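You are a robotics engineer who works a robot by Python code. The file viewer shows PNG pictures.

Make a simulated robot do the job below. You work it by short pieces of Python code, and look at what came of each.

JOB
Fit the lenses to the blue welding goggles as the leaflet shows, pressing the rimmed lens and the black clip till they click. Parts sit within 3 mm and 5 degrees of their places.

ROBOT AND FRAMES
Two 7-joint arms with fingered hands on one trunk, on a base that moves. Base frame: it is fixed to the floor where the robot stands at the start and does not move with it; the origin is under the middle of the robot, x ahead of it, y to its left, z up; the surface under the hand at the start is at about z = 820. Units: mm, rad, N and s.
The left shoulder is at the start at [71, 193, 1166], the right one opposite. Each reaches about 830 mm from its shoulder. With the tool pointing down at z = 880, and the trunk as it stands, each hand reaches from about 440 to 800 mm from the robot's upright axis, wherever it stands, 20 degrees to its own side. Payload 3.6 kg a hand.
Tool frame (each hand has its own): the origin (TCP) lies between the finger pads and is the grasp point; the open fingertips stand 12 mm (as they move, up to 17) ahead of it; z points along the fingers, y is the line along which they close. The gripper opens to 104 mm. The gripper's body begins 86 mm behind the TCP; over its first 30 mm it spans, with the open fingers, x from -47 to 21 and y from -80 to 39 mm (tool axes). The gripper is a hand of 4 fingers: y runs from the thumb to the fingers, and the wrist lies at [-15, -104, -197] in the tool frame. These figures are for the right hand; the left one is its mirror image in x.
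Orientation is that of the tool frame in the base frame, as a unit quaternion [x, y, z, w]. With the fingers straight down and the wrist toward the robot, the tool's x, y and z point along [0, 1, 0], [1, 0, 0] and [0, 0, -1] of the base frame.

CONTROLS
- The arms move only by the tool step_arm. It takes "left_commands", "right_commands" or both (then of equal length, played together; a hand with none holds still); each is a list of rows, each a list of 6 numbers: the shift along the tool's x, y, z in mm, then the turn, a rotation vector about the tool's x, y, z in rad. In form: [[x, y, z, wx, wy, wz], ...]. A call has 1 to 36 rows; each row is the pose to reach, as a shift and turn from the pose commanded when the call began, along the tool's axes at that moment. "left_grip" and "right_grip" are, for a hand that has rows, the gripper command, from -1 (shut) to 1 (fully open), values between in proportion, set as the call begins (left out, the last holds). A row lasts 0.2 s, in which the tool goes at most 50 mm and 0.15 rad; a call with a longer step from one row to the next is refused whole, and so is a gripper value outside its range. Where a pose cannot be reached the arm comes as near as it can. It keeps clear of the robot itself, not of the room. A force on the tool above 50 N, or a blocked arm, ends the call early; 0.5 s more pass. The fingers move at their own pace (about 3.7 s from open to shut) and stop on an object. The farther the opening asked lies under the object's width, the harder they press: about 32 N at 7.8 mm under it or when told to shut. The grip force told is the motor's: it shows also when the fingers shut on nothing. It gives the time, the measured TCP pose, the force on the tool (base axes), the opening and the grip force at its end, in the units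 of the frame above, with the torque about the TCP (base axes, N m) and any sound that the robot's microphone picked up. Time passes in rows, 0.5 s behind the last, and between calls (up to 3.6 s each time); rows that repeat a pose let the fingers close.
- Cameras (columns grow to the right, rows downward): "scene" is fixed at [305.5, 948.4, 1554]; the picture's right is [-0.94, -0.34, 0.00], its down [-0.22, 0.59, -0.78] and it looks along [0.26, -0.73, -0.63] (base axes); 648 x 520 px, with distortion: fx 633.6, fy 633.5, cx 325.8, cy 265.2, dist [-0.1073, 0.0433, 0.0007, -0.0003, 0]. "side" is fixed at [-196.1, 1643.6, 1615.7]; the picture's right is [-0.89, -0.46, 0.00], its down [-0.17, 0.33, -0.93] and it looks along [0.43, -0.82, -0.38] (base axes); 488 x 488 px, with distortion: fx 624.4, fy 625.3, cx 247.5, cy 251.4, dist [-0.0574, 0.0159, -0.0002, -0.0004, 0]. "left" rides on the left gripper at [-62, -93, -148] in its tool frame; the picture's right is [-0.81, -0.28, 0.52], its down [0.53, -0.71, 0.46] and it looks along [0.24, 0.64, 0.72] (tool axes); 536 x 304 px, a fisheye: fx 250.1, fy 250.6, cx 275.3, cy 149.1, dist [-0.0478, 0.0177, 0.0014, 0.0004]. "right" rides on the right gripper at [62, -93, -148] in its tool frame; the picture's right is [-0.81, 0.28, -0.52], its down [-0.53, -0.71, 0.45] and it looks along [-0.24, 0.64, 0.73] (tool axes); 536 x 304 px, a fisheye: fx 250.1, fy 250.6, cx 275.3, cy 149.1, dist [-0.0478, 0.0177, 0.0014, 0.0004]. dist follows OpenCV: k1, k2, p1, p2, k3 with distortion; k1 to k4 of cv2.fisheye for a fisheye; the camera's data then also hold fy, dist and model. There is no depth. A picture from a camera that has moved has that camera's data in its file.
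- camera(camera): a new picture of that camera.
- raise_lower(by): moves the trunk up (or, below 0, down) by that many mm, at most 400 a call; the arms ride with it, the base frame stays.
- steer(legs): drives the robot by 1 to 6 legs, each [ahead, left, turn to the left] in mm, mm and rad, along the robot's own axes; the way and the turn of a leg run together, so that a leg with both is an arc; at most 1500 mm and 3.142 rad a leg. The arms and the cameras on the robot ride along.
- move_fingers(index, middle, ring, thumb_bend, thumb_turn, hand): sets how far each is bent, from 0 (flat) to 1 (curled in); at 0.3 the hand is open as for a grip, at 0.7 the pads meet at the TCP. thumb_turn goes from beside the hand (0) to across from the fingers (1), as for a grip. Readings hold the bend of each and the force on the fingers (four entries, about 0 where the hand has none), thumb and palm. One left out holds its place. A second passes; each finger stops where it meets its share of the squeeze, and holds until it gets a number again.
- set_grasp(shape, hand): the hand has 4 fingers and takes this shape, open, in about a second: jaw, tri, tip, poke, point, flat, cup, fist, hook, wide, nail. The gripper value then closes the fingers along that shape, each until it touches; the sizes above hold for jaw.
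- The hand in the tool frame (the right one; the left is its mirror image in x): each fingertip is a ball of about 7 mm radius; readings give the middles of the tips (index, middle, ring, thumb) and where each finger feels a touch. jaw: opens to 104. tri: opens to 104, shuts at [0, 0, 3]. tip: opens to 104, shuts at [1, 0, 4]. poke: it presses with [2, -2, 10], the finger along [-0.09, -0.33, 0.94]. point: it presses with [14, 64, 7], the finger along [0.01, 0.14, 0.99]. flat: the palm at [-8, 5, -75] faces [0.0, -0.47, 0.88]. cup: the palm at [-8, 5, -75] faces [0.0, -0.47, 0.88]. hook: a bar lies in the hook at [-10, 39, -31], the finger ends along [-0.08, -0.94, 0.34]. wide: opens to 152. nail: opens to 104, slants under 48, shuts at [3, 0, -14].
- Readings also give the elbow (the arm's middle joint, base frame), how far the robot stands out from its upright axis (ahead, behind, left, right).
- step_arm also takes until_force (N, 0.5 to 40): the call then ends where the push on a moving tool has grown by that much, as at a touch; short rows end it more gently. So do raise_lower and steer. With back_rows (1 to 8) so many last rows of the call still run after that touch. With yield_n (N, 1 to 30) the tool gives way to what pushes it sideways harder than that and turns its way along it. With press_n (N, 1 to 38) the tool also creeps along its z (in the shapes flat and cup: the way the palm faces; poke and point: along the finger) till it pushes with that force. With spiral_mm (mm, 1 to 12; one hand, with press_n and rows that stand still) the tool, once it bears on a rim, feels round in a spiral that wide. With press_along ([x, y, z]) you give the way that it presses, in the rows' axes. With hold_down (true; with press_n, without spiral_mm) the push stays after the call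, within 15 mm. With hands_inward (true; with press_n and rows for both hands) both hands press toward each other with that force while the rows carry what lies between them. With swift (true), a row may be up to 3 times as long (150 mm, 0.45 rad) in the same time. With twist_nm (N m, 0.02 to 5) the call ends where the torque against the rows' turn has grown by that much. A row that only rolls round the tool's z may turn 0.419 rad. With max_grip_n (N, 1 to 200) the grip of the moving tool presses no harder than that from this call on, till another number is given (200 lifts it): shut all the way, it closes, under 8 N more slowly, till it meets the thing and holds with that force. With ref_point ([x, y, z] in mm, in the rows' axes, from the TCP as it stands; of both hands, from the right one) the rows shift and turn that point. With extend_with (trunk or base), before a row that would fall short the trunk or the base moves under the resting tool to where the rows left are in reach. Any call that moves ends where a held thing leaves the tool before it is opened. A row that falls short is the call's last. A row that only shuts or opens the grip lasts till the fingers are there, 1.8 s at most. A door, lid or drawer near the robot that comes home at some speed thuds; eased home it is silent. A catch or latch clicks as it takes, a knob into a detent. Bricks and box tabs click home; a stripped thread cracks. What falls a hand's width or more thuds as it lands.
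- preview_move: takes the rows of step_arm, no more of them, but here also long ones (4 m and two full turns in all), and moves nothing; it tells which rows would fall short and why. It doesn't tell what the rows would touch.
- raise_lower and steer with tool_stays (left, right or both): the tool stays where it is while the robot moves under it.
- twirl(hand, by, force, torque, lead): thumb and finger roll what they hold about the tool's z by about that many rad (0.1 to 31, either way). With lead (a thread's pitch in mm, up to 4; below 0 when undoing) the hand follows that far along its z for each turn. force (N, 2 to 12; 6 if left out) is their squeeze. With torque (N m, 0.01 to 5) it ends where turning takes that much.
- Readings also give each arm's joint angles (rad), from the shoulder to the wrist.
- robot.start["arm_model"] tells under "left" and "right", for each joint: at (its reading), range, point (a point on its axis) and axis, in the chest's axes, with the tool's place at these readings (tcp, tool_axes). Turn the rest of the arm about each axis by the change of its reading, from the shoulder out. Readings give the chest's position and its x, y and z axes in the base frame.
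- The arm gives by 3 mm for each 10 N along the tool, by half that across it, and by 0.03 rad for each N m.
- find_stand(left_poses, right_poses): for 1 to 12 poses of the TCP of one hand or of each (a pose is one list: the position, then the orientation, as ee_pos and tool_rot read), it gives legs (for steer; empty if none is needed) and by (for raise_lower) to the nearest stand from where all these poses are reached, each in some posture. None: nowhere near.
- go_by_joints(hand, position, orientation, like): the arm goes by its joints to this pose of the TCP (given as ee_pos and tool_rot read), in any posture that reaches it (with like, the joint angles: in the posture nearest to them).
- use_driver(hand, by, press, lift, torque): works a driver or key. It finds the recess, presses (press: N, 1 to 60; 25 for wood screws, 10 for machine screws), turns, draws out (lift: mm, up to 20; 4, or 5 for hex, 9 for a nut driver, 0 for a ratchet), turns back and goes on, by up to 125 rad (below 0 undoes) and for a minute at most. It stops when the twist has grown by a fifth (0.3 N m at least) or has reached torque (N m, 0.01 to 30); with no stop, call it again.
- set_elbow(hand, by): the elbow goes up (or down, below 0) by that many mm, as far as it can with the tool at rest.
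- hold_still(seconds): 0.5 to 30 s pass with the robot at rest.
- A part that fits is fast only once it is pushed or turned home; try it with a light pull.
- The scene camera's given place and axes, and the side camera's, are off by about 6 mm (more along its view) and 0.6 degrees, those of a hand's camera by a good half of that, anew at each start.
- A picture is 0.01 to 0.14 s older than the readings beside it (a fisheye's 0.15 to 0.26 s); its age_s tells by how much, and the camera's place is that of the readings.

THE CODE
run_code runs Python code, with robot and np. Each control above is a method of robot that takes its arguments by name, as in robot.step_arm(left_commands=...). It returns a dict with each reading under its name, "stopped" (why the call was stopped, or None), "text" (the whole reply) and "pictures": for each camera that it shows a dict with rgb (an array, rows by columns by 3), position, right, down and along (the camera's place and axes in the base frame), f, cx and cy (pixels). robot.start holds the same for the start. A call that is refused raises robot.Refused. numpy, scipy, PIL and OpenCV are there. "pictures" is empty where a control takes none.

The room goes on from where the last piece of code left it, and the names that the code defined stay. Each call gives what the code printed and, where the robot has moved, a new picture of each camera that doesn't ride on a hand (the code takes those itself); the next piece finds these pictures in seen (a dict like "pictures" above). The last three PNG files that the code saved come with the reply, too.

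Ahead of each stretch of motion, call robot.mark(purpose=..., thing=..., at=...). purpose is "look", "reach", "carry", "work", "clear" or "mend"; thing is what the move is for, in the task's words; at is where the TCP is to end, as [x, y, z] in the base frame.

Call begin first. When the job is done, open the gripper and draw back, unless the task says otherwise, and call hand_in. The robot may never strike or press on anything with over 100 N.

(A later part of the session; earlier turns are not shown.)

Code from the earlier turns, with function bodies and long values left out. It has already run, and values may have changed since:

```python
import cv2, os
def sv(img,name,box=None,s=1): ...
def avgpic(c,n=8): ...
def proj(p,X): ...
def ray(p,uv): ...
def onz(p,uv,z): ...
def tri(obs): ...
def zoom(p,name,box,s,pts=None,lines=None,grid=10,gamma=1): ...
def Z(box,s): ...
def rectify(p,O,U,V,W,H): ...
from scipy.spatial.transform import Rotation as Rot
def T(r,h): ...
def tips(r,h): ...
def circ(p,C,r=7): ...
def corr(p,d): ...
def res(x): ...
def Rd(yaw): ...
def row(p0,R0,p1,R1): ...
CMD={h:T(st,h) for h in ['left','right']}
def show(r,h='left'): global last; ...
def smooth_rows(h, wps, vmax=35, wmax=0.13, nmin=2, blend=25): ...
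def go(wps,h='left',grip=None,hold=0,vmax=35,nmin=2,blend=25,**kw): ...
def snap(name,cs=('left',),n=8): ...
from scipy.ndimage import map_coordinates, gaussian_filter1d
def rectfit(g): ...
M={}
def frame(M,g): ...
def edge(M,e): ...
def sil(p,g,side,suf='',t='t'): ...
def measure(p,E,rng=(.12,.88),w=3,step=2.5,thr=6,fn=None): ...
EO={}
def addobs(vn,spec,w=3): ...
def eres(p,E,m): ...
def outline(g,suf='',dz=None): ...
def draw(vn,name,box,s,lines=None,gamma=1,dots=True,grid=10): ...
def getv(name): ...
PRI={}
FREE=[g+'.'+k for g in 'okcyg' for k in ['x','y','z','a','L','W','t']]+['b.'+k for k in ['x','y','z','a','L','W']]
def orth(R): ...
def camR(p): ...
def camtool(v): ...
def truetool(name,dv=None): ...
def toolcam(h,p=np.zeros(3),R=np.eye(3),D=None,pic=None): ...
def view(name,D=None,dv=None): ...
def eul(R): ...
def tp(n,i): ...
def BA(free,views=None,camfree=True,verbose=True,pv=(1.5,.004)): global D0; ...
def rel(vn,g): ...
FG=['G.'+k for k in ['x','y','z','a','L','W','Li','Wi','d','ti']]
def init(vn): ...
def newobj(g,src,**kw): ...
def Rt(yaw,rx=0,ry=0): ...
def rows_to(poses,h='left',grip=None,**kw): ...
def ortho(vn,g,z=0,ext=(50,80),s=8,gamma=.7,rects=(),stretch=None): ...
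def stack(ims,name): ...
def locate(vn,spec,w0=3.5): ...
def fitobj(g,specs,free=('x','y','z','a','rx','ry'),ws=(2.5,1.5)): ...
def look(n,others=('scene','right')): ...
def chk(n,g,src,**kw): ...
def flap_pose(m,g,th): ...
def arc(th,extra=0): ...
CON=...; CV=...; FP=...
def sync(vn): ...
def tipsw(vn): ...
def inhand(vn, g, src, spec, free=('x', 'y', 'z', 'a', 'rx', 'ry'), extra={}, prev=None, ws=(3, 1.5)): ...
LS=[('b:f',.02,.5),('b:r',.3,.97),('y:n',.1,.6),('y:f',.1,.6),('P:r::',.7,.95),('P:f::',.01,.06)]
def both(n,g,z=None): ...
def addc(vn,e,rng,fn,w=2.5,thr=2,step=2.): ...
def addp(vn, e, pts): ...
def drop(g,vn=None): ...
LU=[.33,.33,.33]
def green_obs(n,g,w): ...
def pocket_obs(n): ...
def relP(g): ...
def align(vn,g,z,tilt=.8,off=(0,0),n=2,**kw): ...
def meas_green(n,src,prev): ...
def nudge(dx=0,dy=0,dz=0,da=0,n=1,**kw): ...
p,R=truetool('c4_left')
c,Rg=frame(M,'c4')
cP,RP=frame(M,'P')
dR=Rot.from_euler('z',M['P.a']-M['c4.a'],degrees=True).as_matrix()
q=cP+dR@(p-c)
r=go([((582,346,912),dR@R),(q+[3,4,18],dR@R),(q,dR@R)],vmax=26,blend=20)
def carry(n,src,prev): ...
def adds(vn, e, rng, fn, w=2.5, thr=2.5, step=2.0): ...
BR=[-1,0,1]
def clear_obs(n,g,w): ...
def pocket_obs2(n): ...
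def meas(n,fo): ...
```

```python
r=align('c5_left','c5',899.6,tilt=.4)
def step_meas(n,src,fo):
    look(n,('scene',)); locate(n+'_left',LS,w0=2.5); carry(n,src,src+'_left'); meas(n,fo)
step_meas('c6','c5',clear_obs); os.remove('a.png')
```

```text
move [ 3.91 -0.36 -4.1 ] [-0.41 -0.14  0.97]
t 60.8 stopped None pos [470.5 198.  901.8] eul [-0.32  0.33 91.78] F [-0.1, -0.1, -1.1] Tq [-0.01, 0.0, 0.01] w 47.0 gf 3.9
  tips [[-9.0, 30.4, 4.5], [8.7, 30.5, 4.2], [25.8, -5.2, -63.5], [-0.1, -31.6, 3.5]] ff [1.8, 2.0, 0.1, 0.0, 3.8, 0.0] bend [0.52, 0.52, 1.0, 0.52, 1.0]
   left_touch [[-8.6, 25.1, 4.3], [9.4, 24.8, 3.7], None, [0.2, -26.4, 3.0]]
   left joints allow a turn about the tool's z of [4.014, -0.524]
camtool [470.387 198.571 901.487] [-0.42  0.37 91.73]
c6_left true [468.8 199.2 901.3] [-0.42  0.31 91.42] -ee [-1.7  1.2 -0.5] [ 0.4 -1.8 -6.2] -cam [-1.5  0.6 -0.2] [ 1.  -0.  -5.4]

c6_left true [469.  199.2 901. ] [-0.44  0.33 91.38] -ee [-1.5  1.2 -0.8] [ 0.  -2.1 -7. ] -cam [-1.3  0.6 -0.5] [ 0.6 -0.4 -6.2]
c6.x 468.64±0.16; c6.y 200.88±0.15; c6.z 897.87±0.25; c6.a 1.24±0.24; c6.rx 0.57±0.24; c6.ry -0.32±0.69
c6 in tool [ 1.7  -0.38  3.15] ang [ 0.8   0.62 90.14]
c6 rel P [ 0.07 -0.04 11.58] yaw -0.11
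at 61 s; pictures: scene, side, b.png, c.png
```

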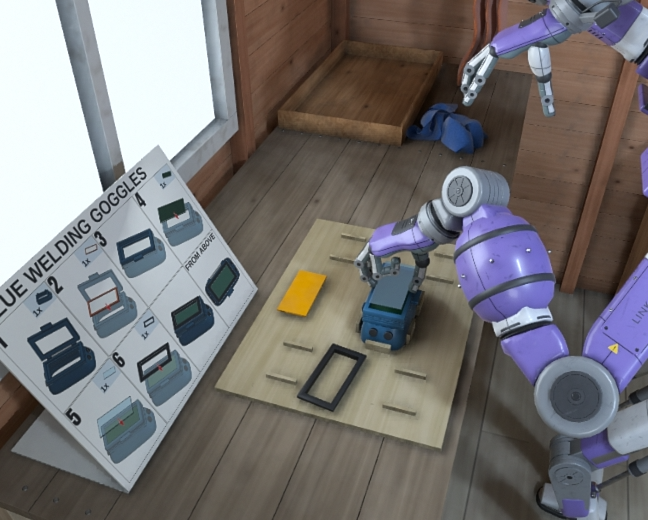

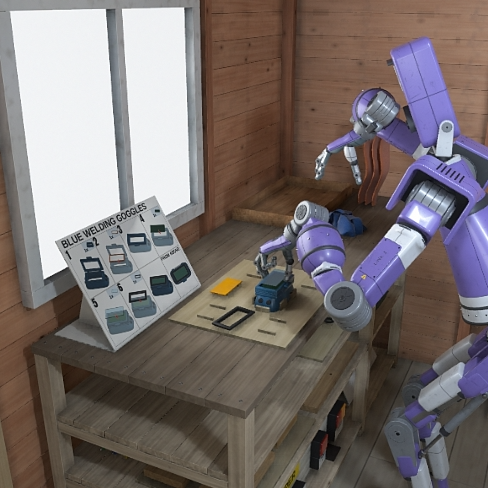

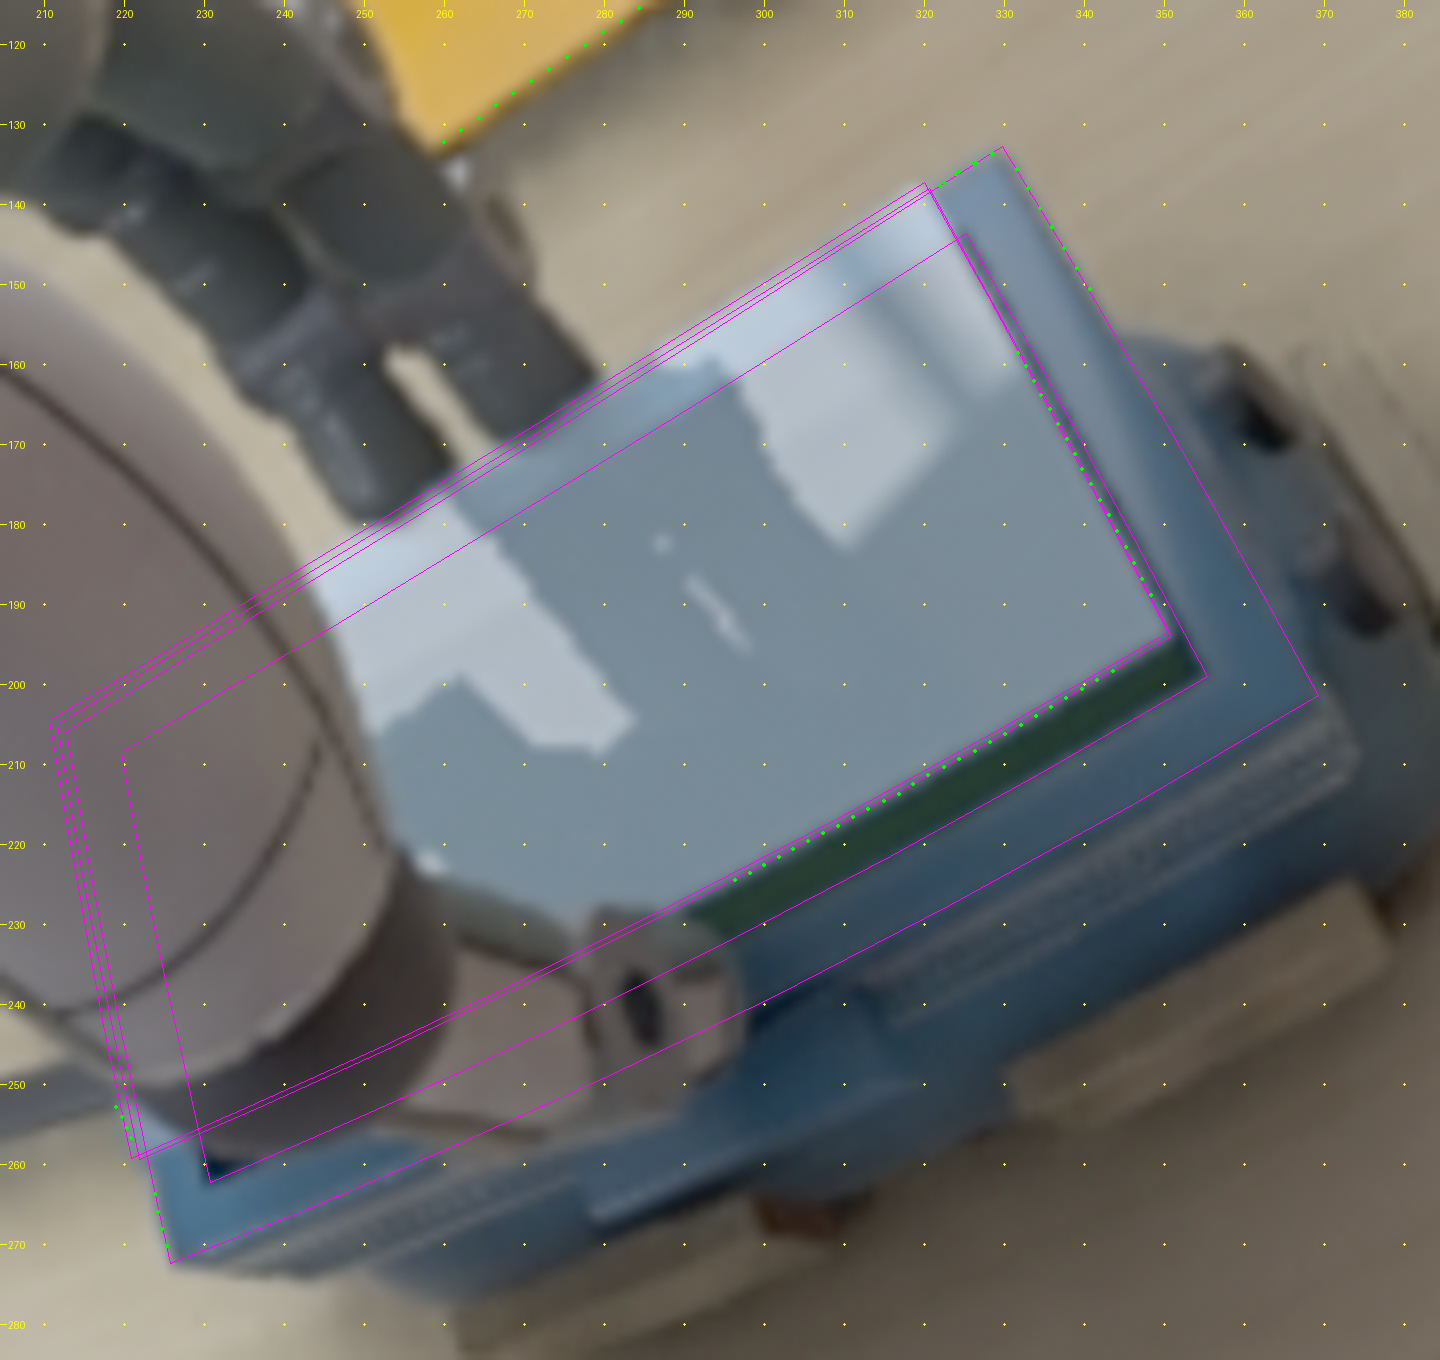

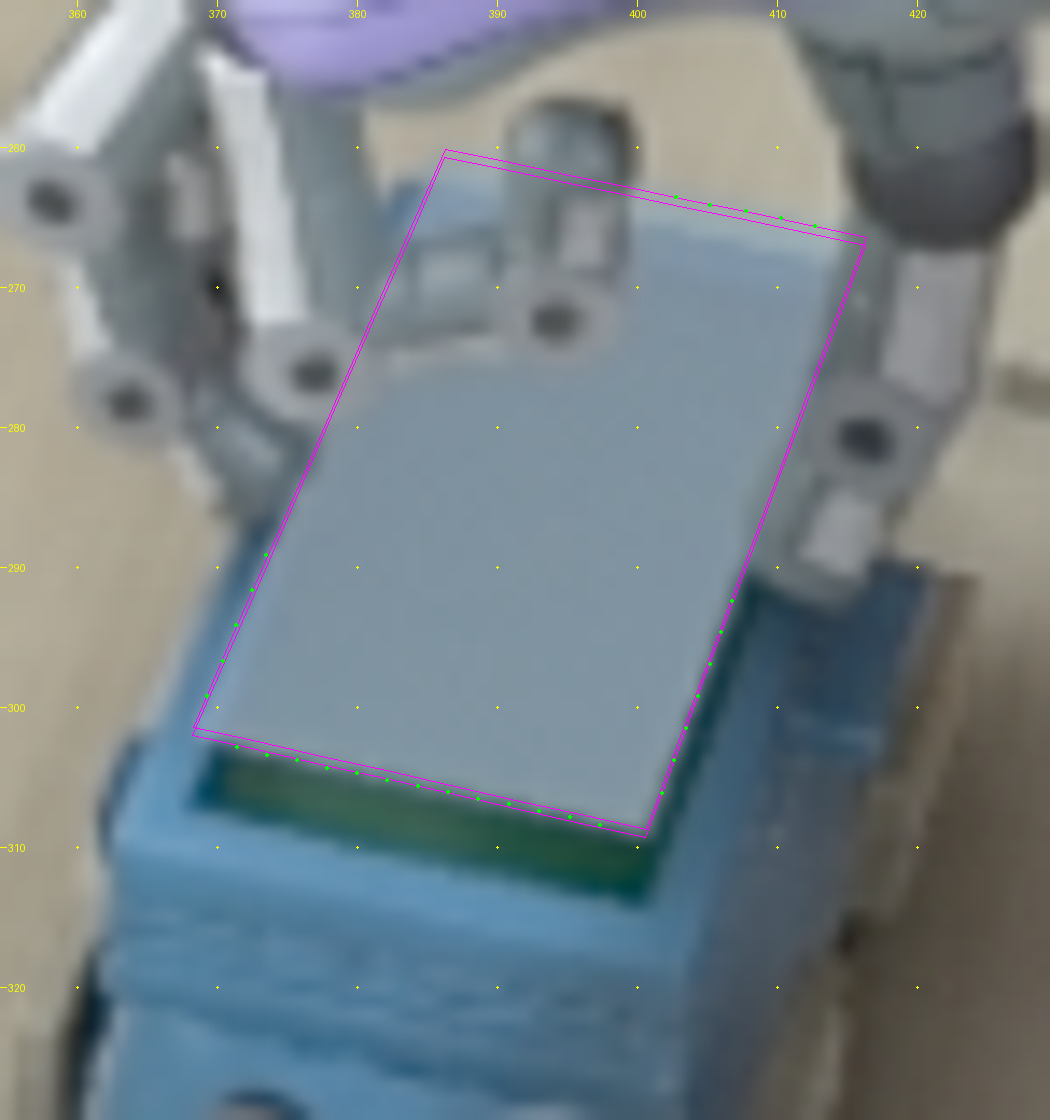

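```python
robot.mark(purpose='clear',thing='clear lens',at=[469,199.2,901])
r=nudge(n=2,grip=0.3)
look('c7',('scene','side')); locate('c7_left',LS,w0=2.5)
newobj('c7','c6',x=M['P.x'],y=M['P.y'],z=M['P.z']-4.7,a=M['P.a'],rx=0,ry=0); both('c7','c7')
draw('c7_left','b.png',(205,115,385,285),7,gamma=.6,dots=False)
draw('c7_side','c.png',(238,248,310,320),12,gamma=.7)
```

```text
t 62.1 stopped None pos [469.7 198.1 902.4] eul [-0.32  0.33 91.78] F [0.5, 0.2, 0.1] Tq [-0.01, 0.01, -0.01] w 68.6 gf 0.0
  tips [[-9.0, 41.1, 4.0], [7.7, 41.0, 3.5], [25.1, -7.4, -56.1], [-0.2, -42.4, 2.4]] ff [0.0, 0.0, 0.1, 0.1, 0.1, 0.0] bend [0.44, 0.44, 0.95, 0.44, 0.99]
   left_mean force [0.05, -0.13, -0.38]
   right_mean force [0.04, -0.01, 0.21]
   left joints allow a turn about the tool's z of [4.014, -0.524]
camtool [469.89  200.146 900.731] [-0.41  0.41 91.54]
c7_left true [469.3 199.2 900.6] [-0.37  0.33 91.6 ] -ee [-0.4  1.1 -1.8] [ 0.  -0.9 -3.2] -cam [-0.6 -0.9 -0.1] [1.4 0.7 1. ]
at 62 s; pictures: scene, side, a.png, b.png, c.png
```

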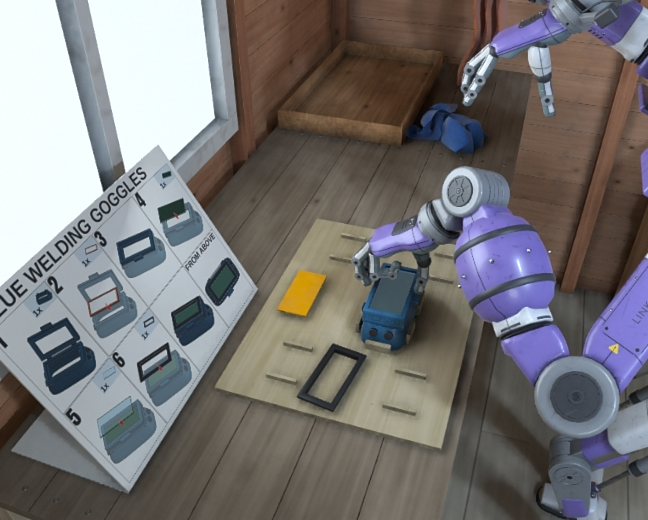

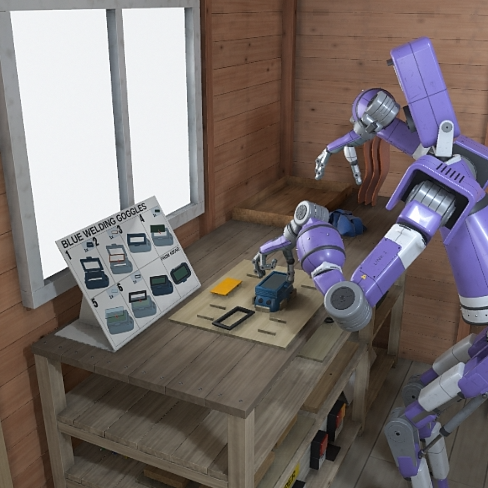

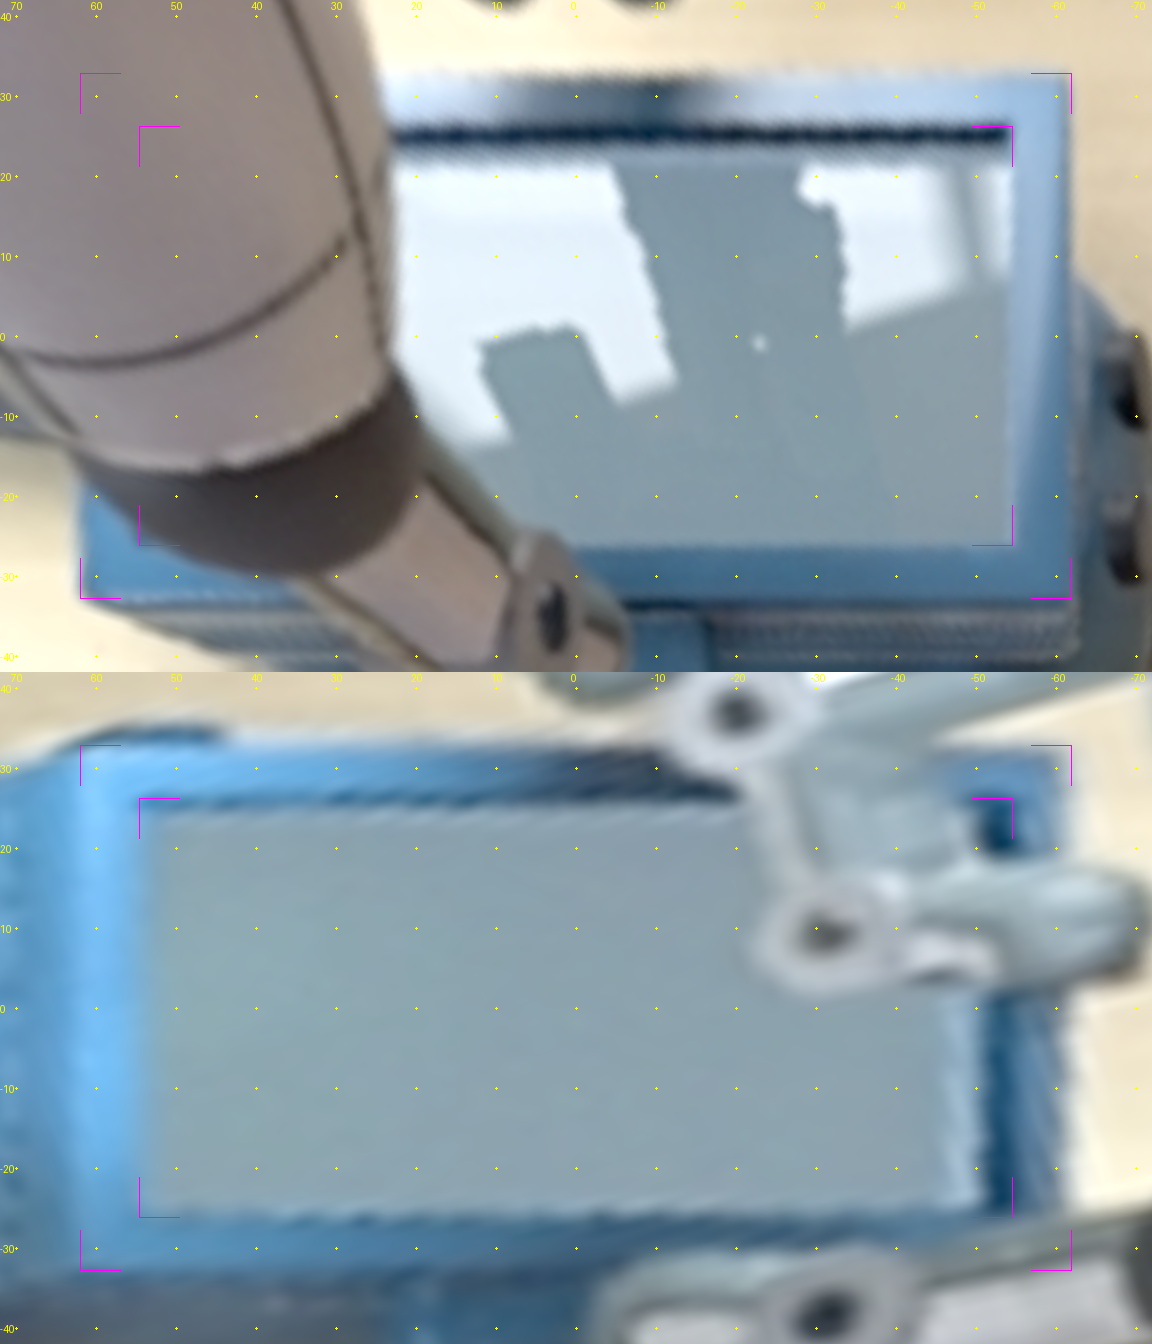

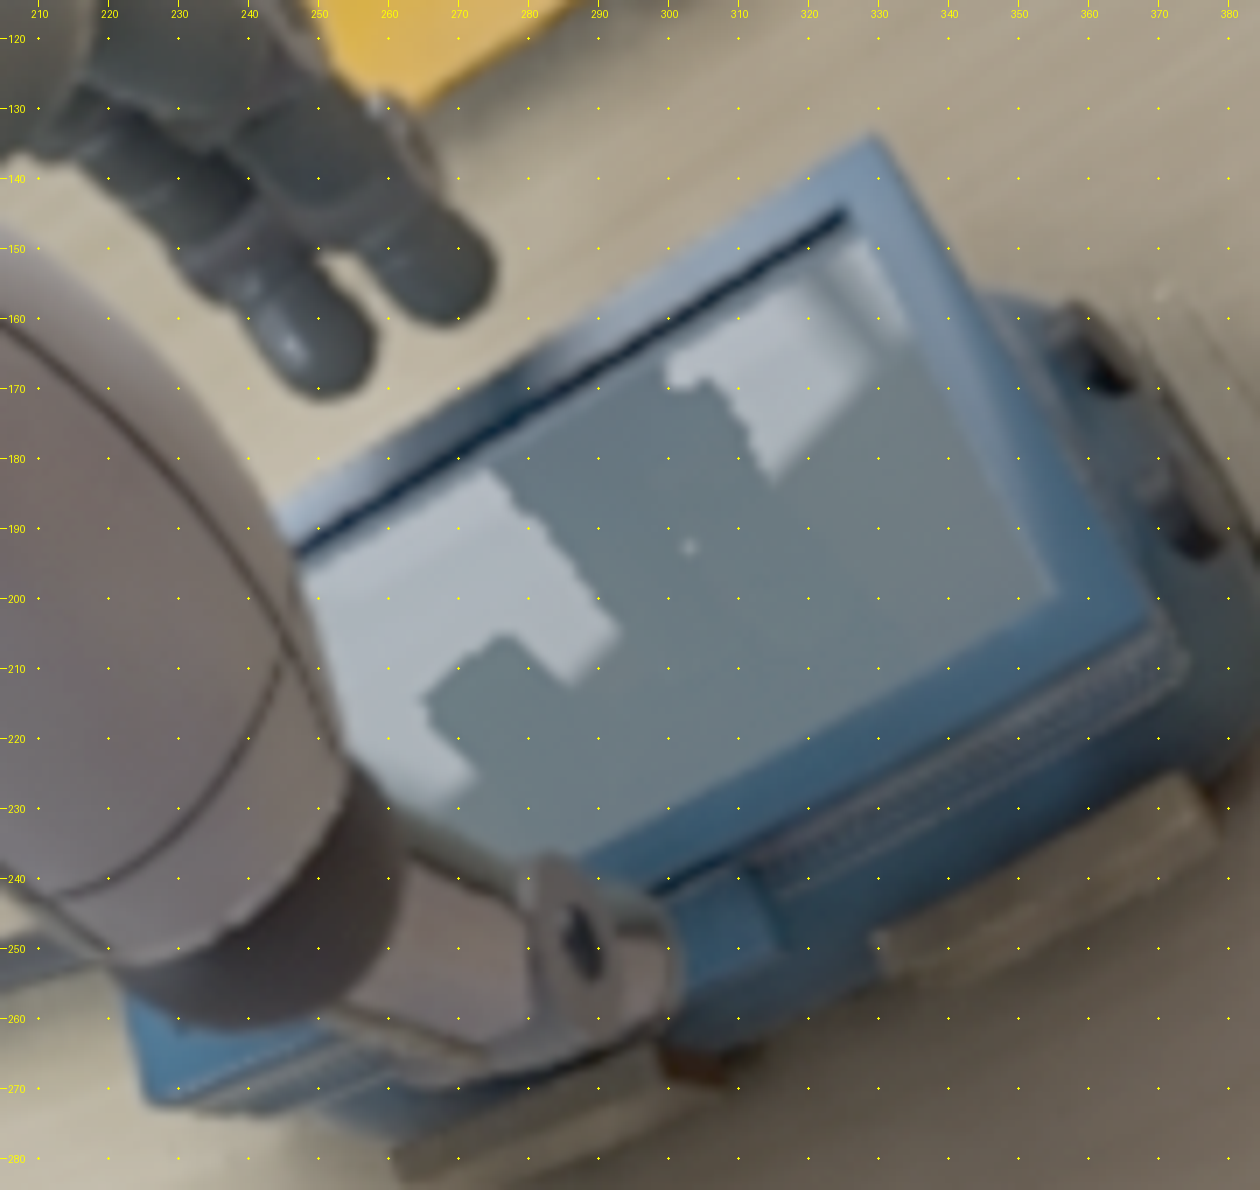

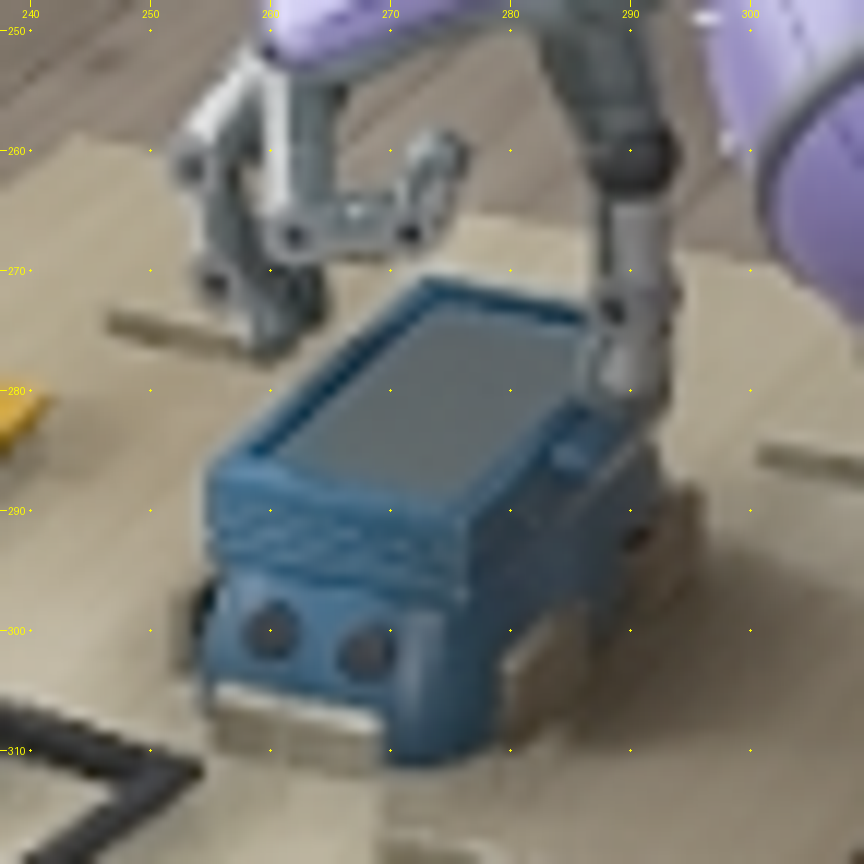

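```python
sync('c7_left'); RK=Rt(83.65,.3)
robot.mark(purpose='reach',thing='black clip',at=[514.4,360.7,839])
r=go([((470,203,922),Rt(91,-.3,.2)),((513,356,915),RK),((514.4,360.7,844),RK)],vmax=28,blend=24)
look('k1',('scene',))
locate('k1_left',[('b:f',.05,.55),('y:flr',.1,.9),('k:f',.05,.3),'k:r',('k:n',.05,.35)],w0=4)
rel('k1_left','k')
draw('k1_left','a.png',(150,0,536,304),4,gamma=.6,lines=[outline(g) for g in 'kbyP']+[outline('k','i')])
draw('k1_scene','b.png',(275,300,385,420),8,gamma=.6,lines=[outline('k')])
```

```text
t 65.0 stopped None pos [516.5 359.2 843. ] eul [ 0.23  0.26 83.84] F [0.3, -0.4, -0.5] Tq [-0.04, -0.01, -0.02] w 68.1 gf 0.0
  tips [[-9.0, 41.1, 4.0], [7.7, 41.0, 3.5], [25.1, -7.4, -56.1], [-0.2, -42.4, 2.4]] ff [0.1, 0.0, 0.1, 0.0, 0.1, 0.0] bend [0.44, 0.44, 0.95, 0.44, 0.99]
   left joints allow a turn about the tool's z of [2.967, -1.396]
camtool [517.379 360.109 843.353] [ 0.18  0.15 83.89]
k1_left true [514.2 361.  844.9] [ 0.22 -0.11 84.01] -ee [-2.3  1.8  1.9] [ 6.4 -0.9  3. ] -cam [-3.2  0.9  1.5] [4.7 0.2 2.1]

  off ('k1_left', ('k', 'f', '', None), (0.05, 0.3)) -0.6 15
k in tool [-0.27 -0.42 10.26] ang [-0.26  0.08 90.37]
at 65 s; pictures: scene, side, a.png, b.png
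```

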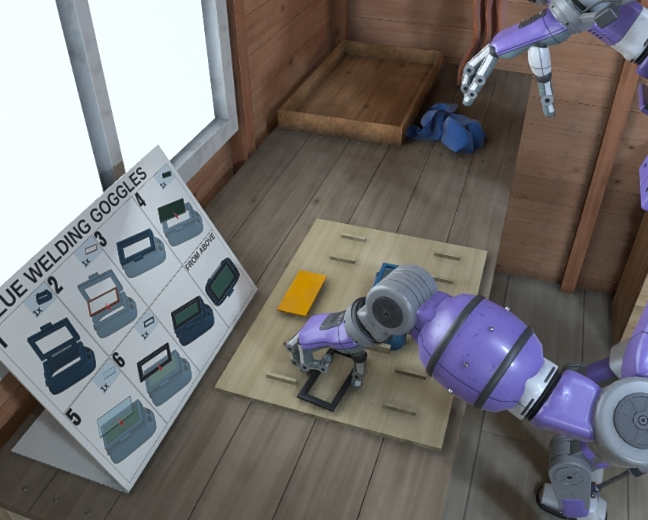

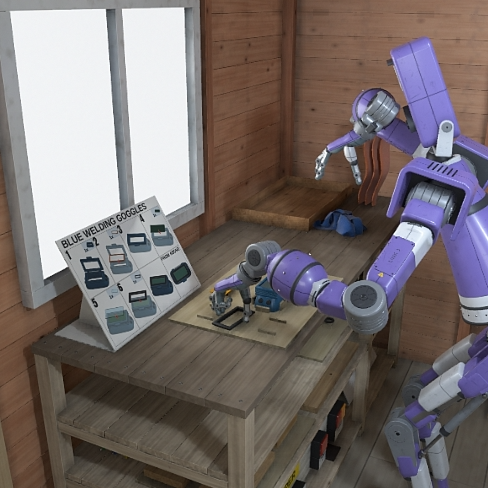

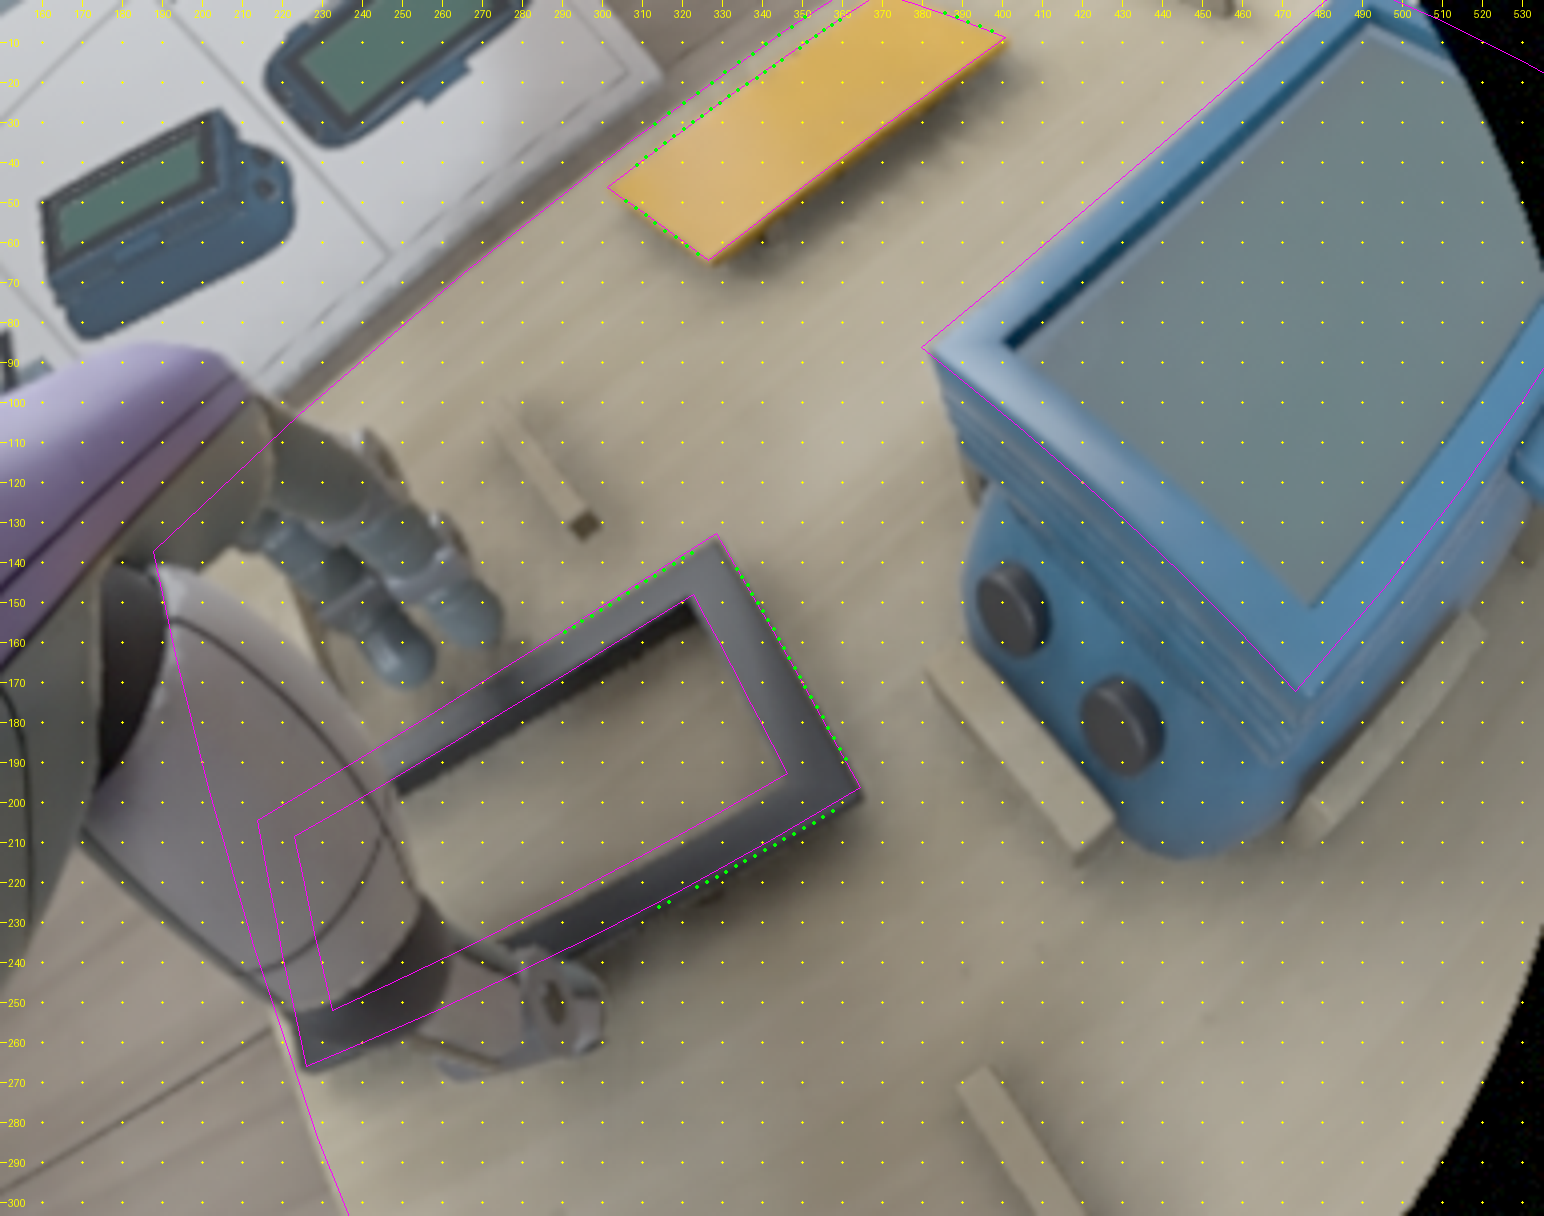

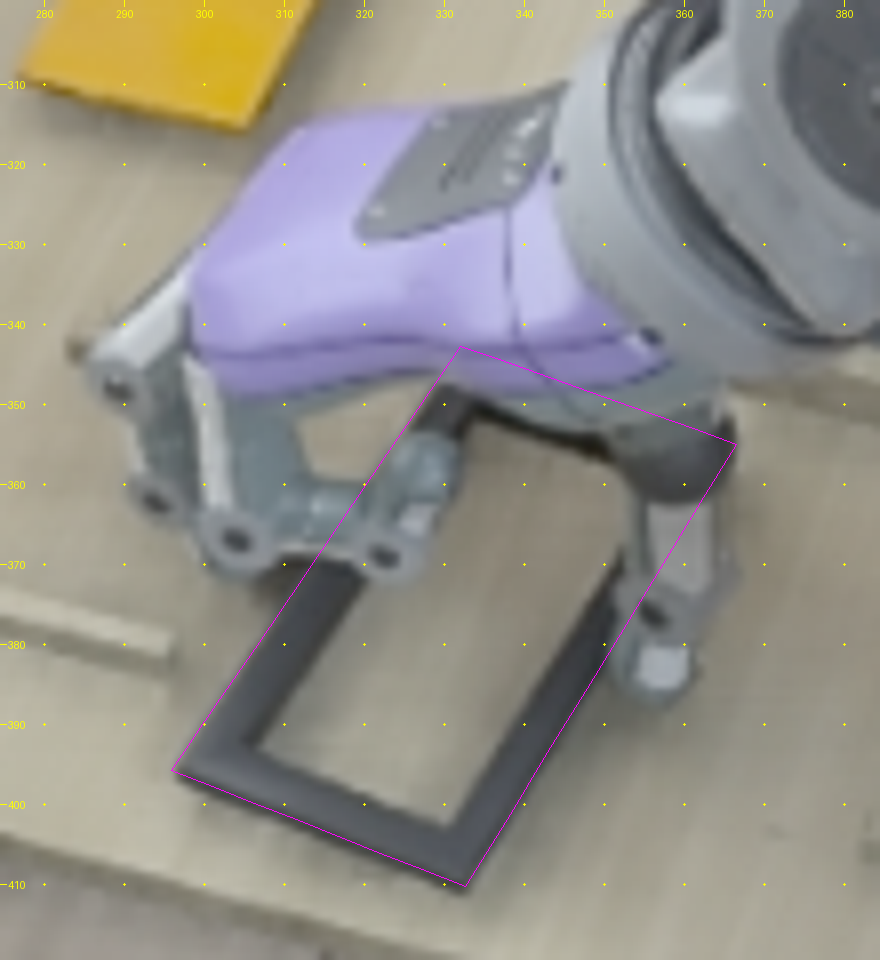

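```python
M['k.z']=834; M['k.Li']=98.5; M['k.Wi']=41.5; M['k.ti']=6.5; M['k.t']=2.7; PRI['k.t']=(2.7,.7)
CON.append(lambda m:(m['k.z']-m['k.ti']-m['b.z'])/.3)
for w in (2.5,1.5):
    addobs('k1_left',[('P:f::',.1,.95),('P:f:p:',.1,.95),'P:l:p:',('P:n:p:',.45,.95),('k:n:i',.05,.5),'k:r:i',('k:f',.05,.3),'k:r',('k:n',.05,.3),('b:f',.3,.8),('b:l',.3,.5)],w=w)
    addobs('k1_left',[('k:f:i',.05,.7)],w=w)
    addobs('s0_scene',['k:nflr:i'],w=1.5); addobs('s0_left',['k:nflr:i'],w=1.5)
    addobs('c1_left',[('k:r:i',.6,.95),('k:l:i',.7,.95)],w=w)
    adds('k1_left',('k','f','i',None),(.05,.3),[-.33]*3,w=1.5); adds('c1_left',('k','l','i',None),(.7,.95),[-.33]*3,w=2)
    CV2=CV+['g2_left','g5_left','g5_scene','g11_left','c1_left','k1_left']
    BA(FREE+FG+FP+['k.Li','k.Wi','k.ti']+['o1.'+k for k in 'xyza']+['g5.'+k for k in ['x','y','z','a','rx','ry']],views=CV2,pv=(1.2,.003),verbose=w==1.5)
rel('k1_left','k')
draw('k1_left','a.png',(210,120,380,280),7,gamma=.6,lines=[outline('k'),outline('k','i'),outline('k','i','ti'),outline('k','','t')])
```

```text
none s0_left ('k', 'l', 'i', 'ti')
{'scene': array([ 3.232,  2.671, -2.615,  0.001, -0.008,  0.003]), 'side': array([-0.212, -0.359, -4.247, -0.   ,  0.001, -0.003]), 'left': array([ 4.176, -1.672,  6.457, -0.003,  0.007,  0.001]), 'right': array([-0.372,  0.218, -3.765, -0.004, -0.002,  0.002])}
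f2_left true [445.9 200.2 898.4] [-0.16 -0.25  4.71] -ee [ 1.1 -0.5 -0.9] [-0.6 -0.6 -1.8] -cam [ 0.   0.7 -0.9] [ 1.7 -0.2 -0. ]
g11_left true [469.1 201.5 899.4] [-1.17 -1.29 91.17] -ee [ 0.   0.9 -1.5] [ 1.6 -1.7  0.4] -cam [-3.1 -1.1 -1.1] [-1.2 -0.2  0.9]
g1_left true [593.7  55.2 883.7] [ 0.08  0.12 91.66] -ee [-0.8  1.3 -0.5] [-0.7 -0.1 -2.2] -cam [-0.5 -1.4  0.1] [0.5 1.1 1. ]
g2_left true [594.4  52.2 841.1] [-1.09  0.3  91.58] -ee [-0.7 -0.3 -0.9] [-2.2  0.7 -0.6] -cam [-0.8 -0.2  0.7] [ 0.8 -1.2 -1.1]
g5_left true [469.5 201.3 904.4] [-0.91 -0.17 91.55] -ee [ 0.4  0.6 -1.1] [ 0.3 -1.6 -1.3] -cam [-0.2  0.2  1.5] [ 0.4 -0.2 -0.3]
h1_left true [401.9 349.9 905.3] [-0.16  0.04  2.05] -ee [-0.6  3.1  0.1] [-0.7 -3.3 13.9] -cam [-1.8  0.   1.2] [-0.2  1.6 13.7]
h2_left true [404.5 348.8 840.7] [-0.16  0.02  1.29] -ee [-0.1 -0.5 -0.3] [ 1.2  0.3 -1.5] -cam [-0.1 -0.4 -0.5] [1.1 0.6 0.4]
h4_left true [461.4 200.  898.2] [-0.13  0.15  1.31] -ee [-0.1 -0.3 -0.2] [ 1.7  0.5 -1.1] -cam [-0.4 -0.3  0.5] [ 0.8  1.6 -1. ]
h5_left true [447.6 210.  896.8] [-0.22  0.07  6.32] -ee [-0.1 -0.8 -0.8] [ 0.1 -1.1 -1.7] -cam [0.4 0.2 0.6] [ 1.  -1.   0.2]
k1_left true [516.  360.7 843.4] [ 0.2   0.08 83.93] -ee [-0.5  1.5  0.4] [ 3.  -0.8  1.5] -cam [-1.4  0.5  0.1] [1.3 0.3 0.7]
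s0_left true [ 350.2  465.6 1086.4] [ 0.09  0.05 90.04] -ee [-0.2  0.4 -1.2] [-2.2  0.2  0.7] -cam [ 0.1 -0.5 -1.2] [-1.2  2.  -0.1]
s0_right true [ 350.6   54.4 1161.6] [-0.1   0.02 90.01] -ee [ 0.   0.2 -1.4] [-0.3  1.   0.2] -cam [1.2 0.1 0.7] [ 0.7 -0.7 -0.7]
o.x 405.91±0.33; o.y 349.22±0.38; o.z 838.18±0.59; o.a 1.49±0.18; o.L 108.24±0.39; o.W 50.93±0.26; o.t 0.97±0.67; k.x 513.90±0.30; k.y 360.69±0.29; k.z 834.72±0.40; k.a -6.08±0.14; k.L 118.23±0.28; k.W 58.08±0.25; k.t 2.82±0.36; c.x 585.63±0.37; c.y 354.81±0.34; c.z 836.51±0.49; c.a 1.31±0.23; c.L 108.73±0.41; c.W 50.88±0.32; c.t 0.45±0.51; y.x 624.53±0.36; y.y 205.69±0.41; y.z 838.06±0.47; y.a 1.48±0.21; y.L 107.60±0.39; y.W 50.74±0.41; y.t 0.57±0.42; g.x 593.60±0.36; g.y 54.23±0.43; g.z 837.49±0.46; g.a 1.62±0.21; g.L 107.71±0.41; g.W 50.75±0.21; g.t 2.86±0.32; b.x 509.52±0.26; b.y 202.41±0.29; b.z 826.77±0.39; b.a 1.52±0.08; b.L 460.08±0.63; b.W 340.27±0.55; G.x 469.47±0.30; G.y 201.77±0.34; G.z 873.91±0.50; G.a 1.75±0.39; G.L 123.74±0.52; G.W 66.74±0.60; G.Li 98.24±0.65; G.Wi 42.13±0.51; G.d 2.38±0.80; G.ti 11.52±0.62; P.x 468.34±0.22; P.y 200.95±0.35; P.z 886.33±0.40; P.a 1.40±0.13; P.L 124.02±0.30; P.W 65.76±0.26; P.Lp 109.11±0.28; P.Wp 52.75±0.19; k.Li 98.27±0.26; k.Wi 42.16±0.18; k.ti 8.21±0.21; o1.x 451.05±0.34; o1.y 210.13±0.56; o1.z 877.72±0.60; o1.a 6.19±0.19; g5.x 468.54±0.22; g5.y 200.43±0.43; g5.z 901.55±0.46; g5.a 2.74±0.18; g5.rx -1.25±0.24; g5.ry 0.08±0.40
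  off ('s0_left', ('k', 'n', '', 't'), (0.12, 0.88)) -0.7 19
  off ('s0_right', ('G', 'f', 'i', 'ti'), (0.15, 0.7)) 0.59 7
  off ('g1_scene', ('g', 'n', '', 't'), (0.12, 0.88)) 0.51 8
k in tool [-0.17 -2.02  8.71] ang [-0.1   0.22 90.01]
at 65 s; pictures: a.png
```

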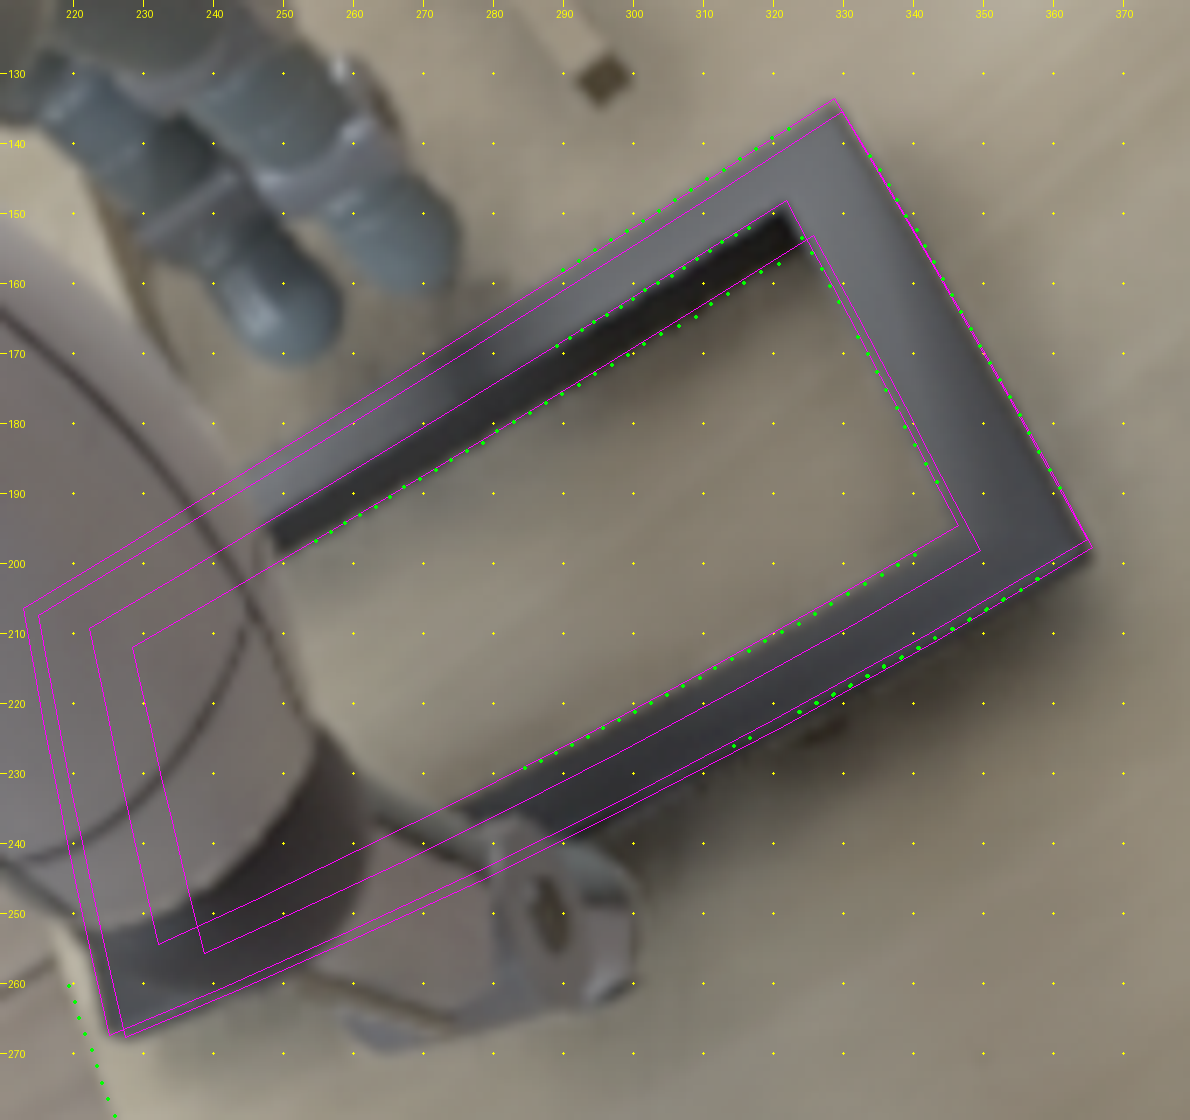

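```python
sync('k1_left'); RK=Rt(83.9,.3)
r=rows_to([((514.9,360.7,840.3),RK),((514.6,360.7,838.7),RK)],grip=.19)
if not r['stopped']:
    r=nudge(n=3,grip=-0.02,max_grip_n=4)
    look('k2',('scene',))
    draw('k2_left','a.png',(200,110,390,290),5,gamma=.6)
    if r['left_grasp_force']>2 and not r['stopped']:
        robot.mark(purpose='carry',thing='black clip',at=[469.2,201,899])
        p=CMD['left'][0]; r=go([(p+[0,0,12],CMD['left'][1])],vmax=8)
        look('k3',('scene',))
        draw('k3_left','b.png',(200,110,390,290),5,gamma=.6)
        draw('k3_scene','c.png',(275,300,385,420),7,gamma=.6)
```

```text
t 65.8 stopped None pos [515.8 358.4 841. ] eul [ 0.07  0.25 83.84] F [0.0, -0.5, 2.2] Tq [-0.01, -0.04, -0.01] w 60.7 gf 0.1
  tips [[-9.0, 38.1, 4.0], [7.9, 38.0, 4.4], [25.1, -7.4, -56.1], [0.0, -37.4, 3.4]] ff [0.0, 1.6, 0.1, 0.0, 0.3, 0.1] bend [0.46, 0.47, 0.96, 0.47, 1.0]
   left_touch [None, [12.9, 37.0, 12.2], None, [-3.2, -42.1, 10.7]]
   left joints allow a turn about the tool's z of [2.967, -3.665]
t 67.0 stopped None pos [515.7 358.6 841. ] eul [ 0.15  0.17 83.84] F [0.4, -0.6, 1.8] Tq [0.01, -0.1, 0.03] w 55.4 gf 3.9
  tips [[-9.3, 34.8, 3.7], [7.8, 35.7, 4.5], [24.9, -6.3, -61.7], [0.6, -34.8, 3.4]] ff [2.5, 3.6, 0.0, 0.1, 3.4, 0.0] bend [0.48, 0.48, 0.99, 0.49, 1.0]
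   left_mean force [0.4, -0.22, 2.48]
   left_touch [[-9.9, 31.2, 6.2], [11.0, 33.1, 8.2], None, [0.8, -29.4, 2.7]]
   right_mean force [0.12, 0.09, 0.09]
   left joints allow a turn about the tool's z of [2.967, -3.665]
camtool [517.341 362.439 838.105] [ 0.06  0.09 83.84]
t 68.4 stopped None pos [515.4 358.6 852.5] eul [ 0.24  0.09 83.84] F [0.0, -0.6, 0.5] Tq [-0.02, 0.0, -0.02] w 55.5 gf 4.5
  tips [[-9.3, 34.8, 3.7], [7.8, 35.7, 4.5], [24.9, -6.3, -61.7], [0.6, -34.8, 3.4]] ff [1.9, 1.4, 0.0, 0.0, 3.4, 0.0] bend [0.48, 0.48, 0.99, 0.5, 1.0]
   left_touch [[-9.2, 29.9, 3.9], [8.4, 29.5, 3.6], None, [-0.4, -28.3, 2.7]]
   left joints allow a turn about the tool's z of [2.967, -1.396]
camtool [514.786 359.892 851.287] [ 0.19  0.1  83.86]
at 68 s; pictures: scene, side, a.png, b.png, c.png
```

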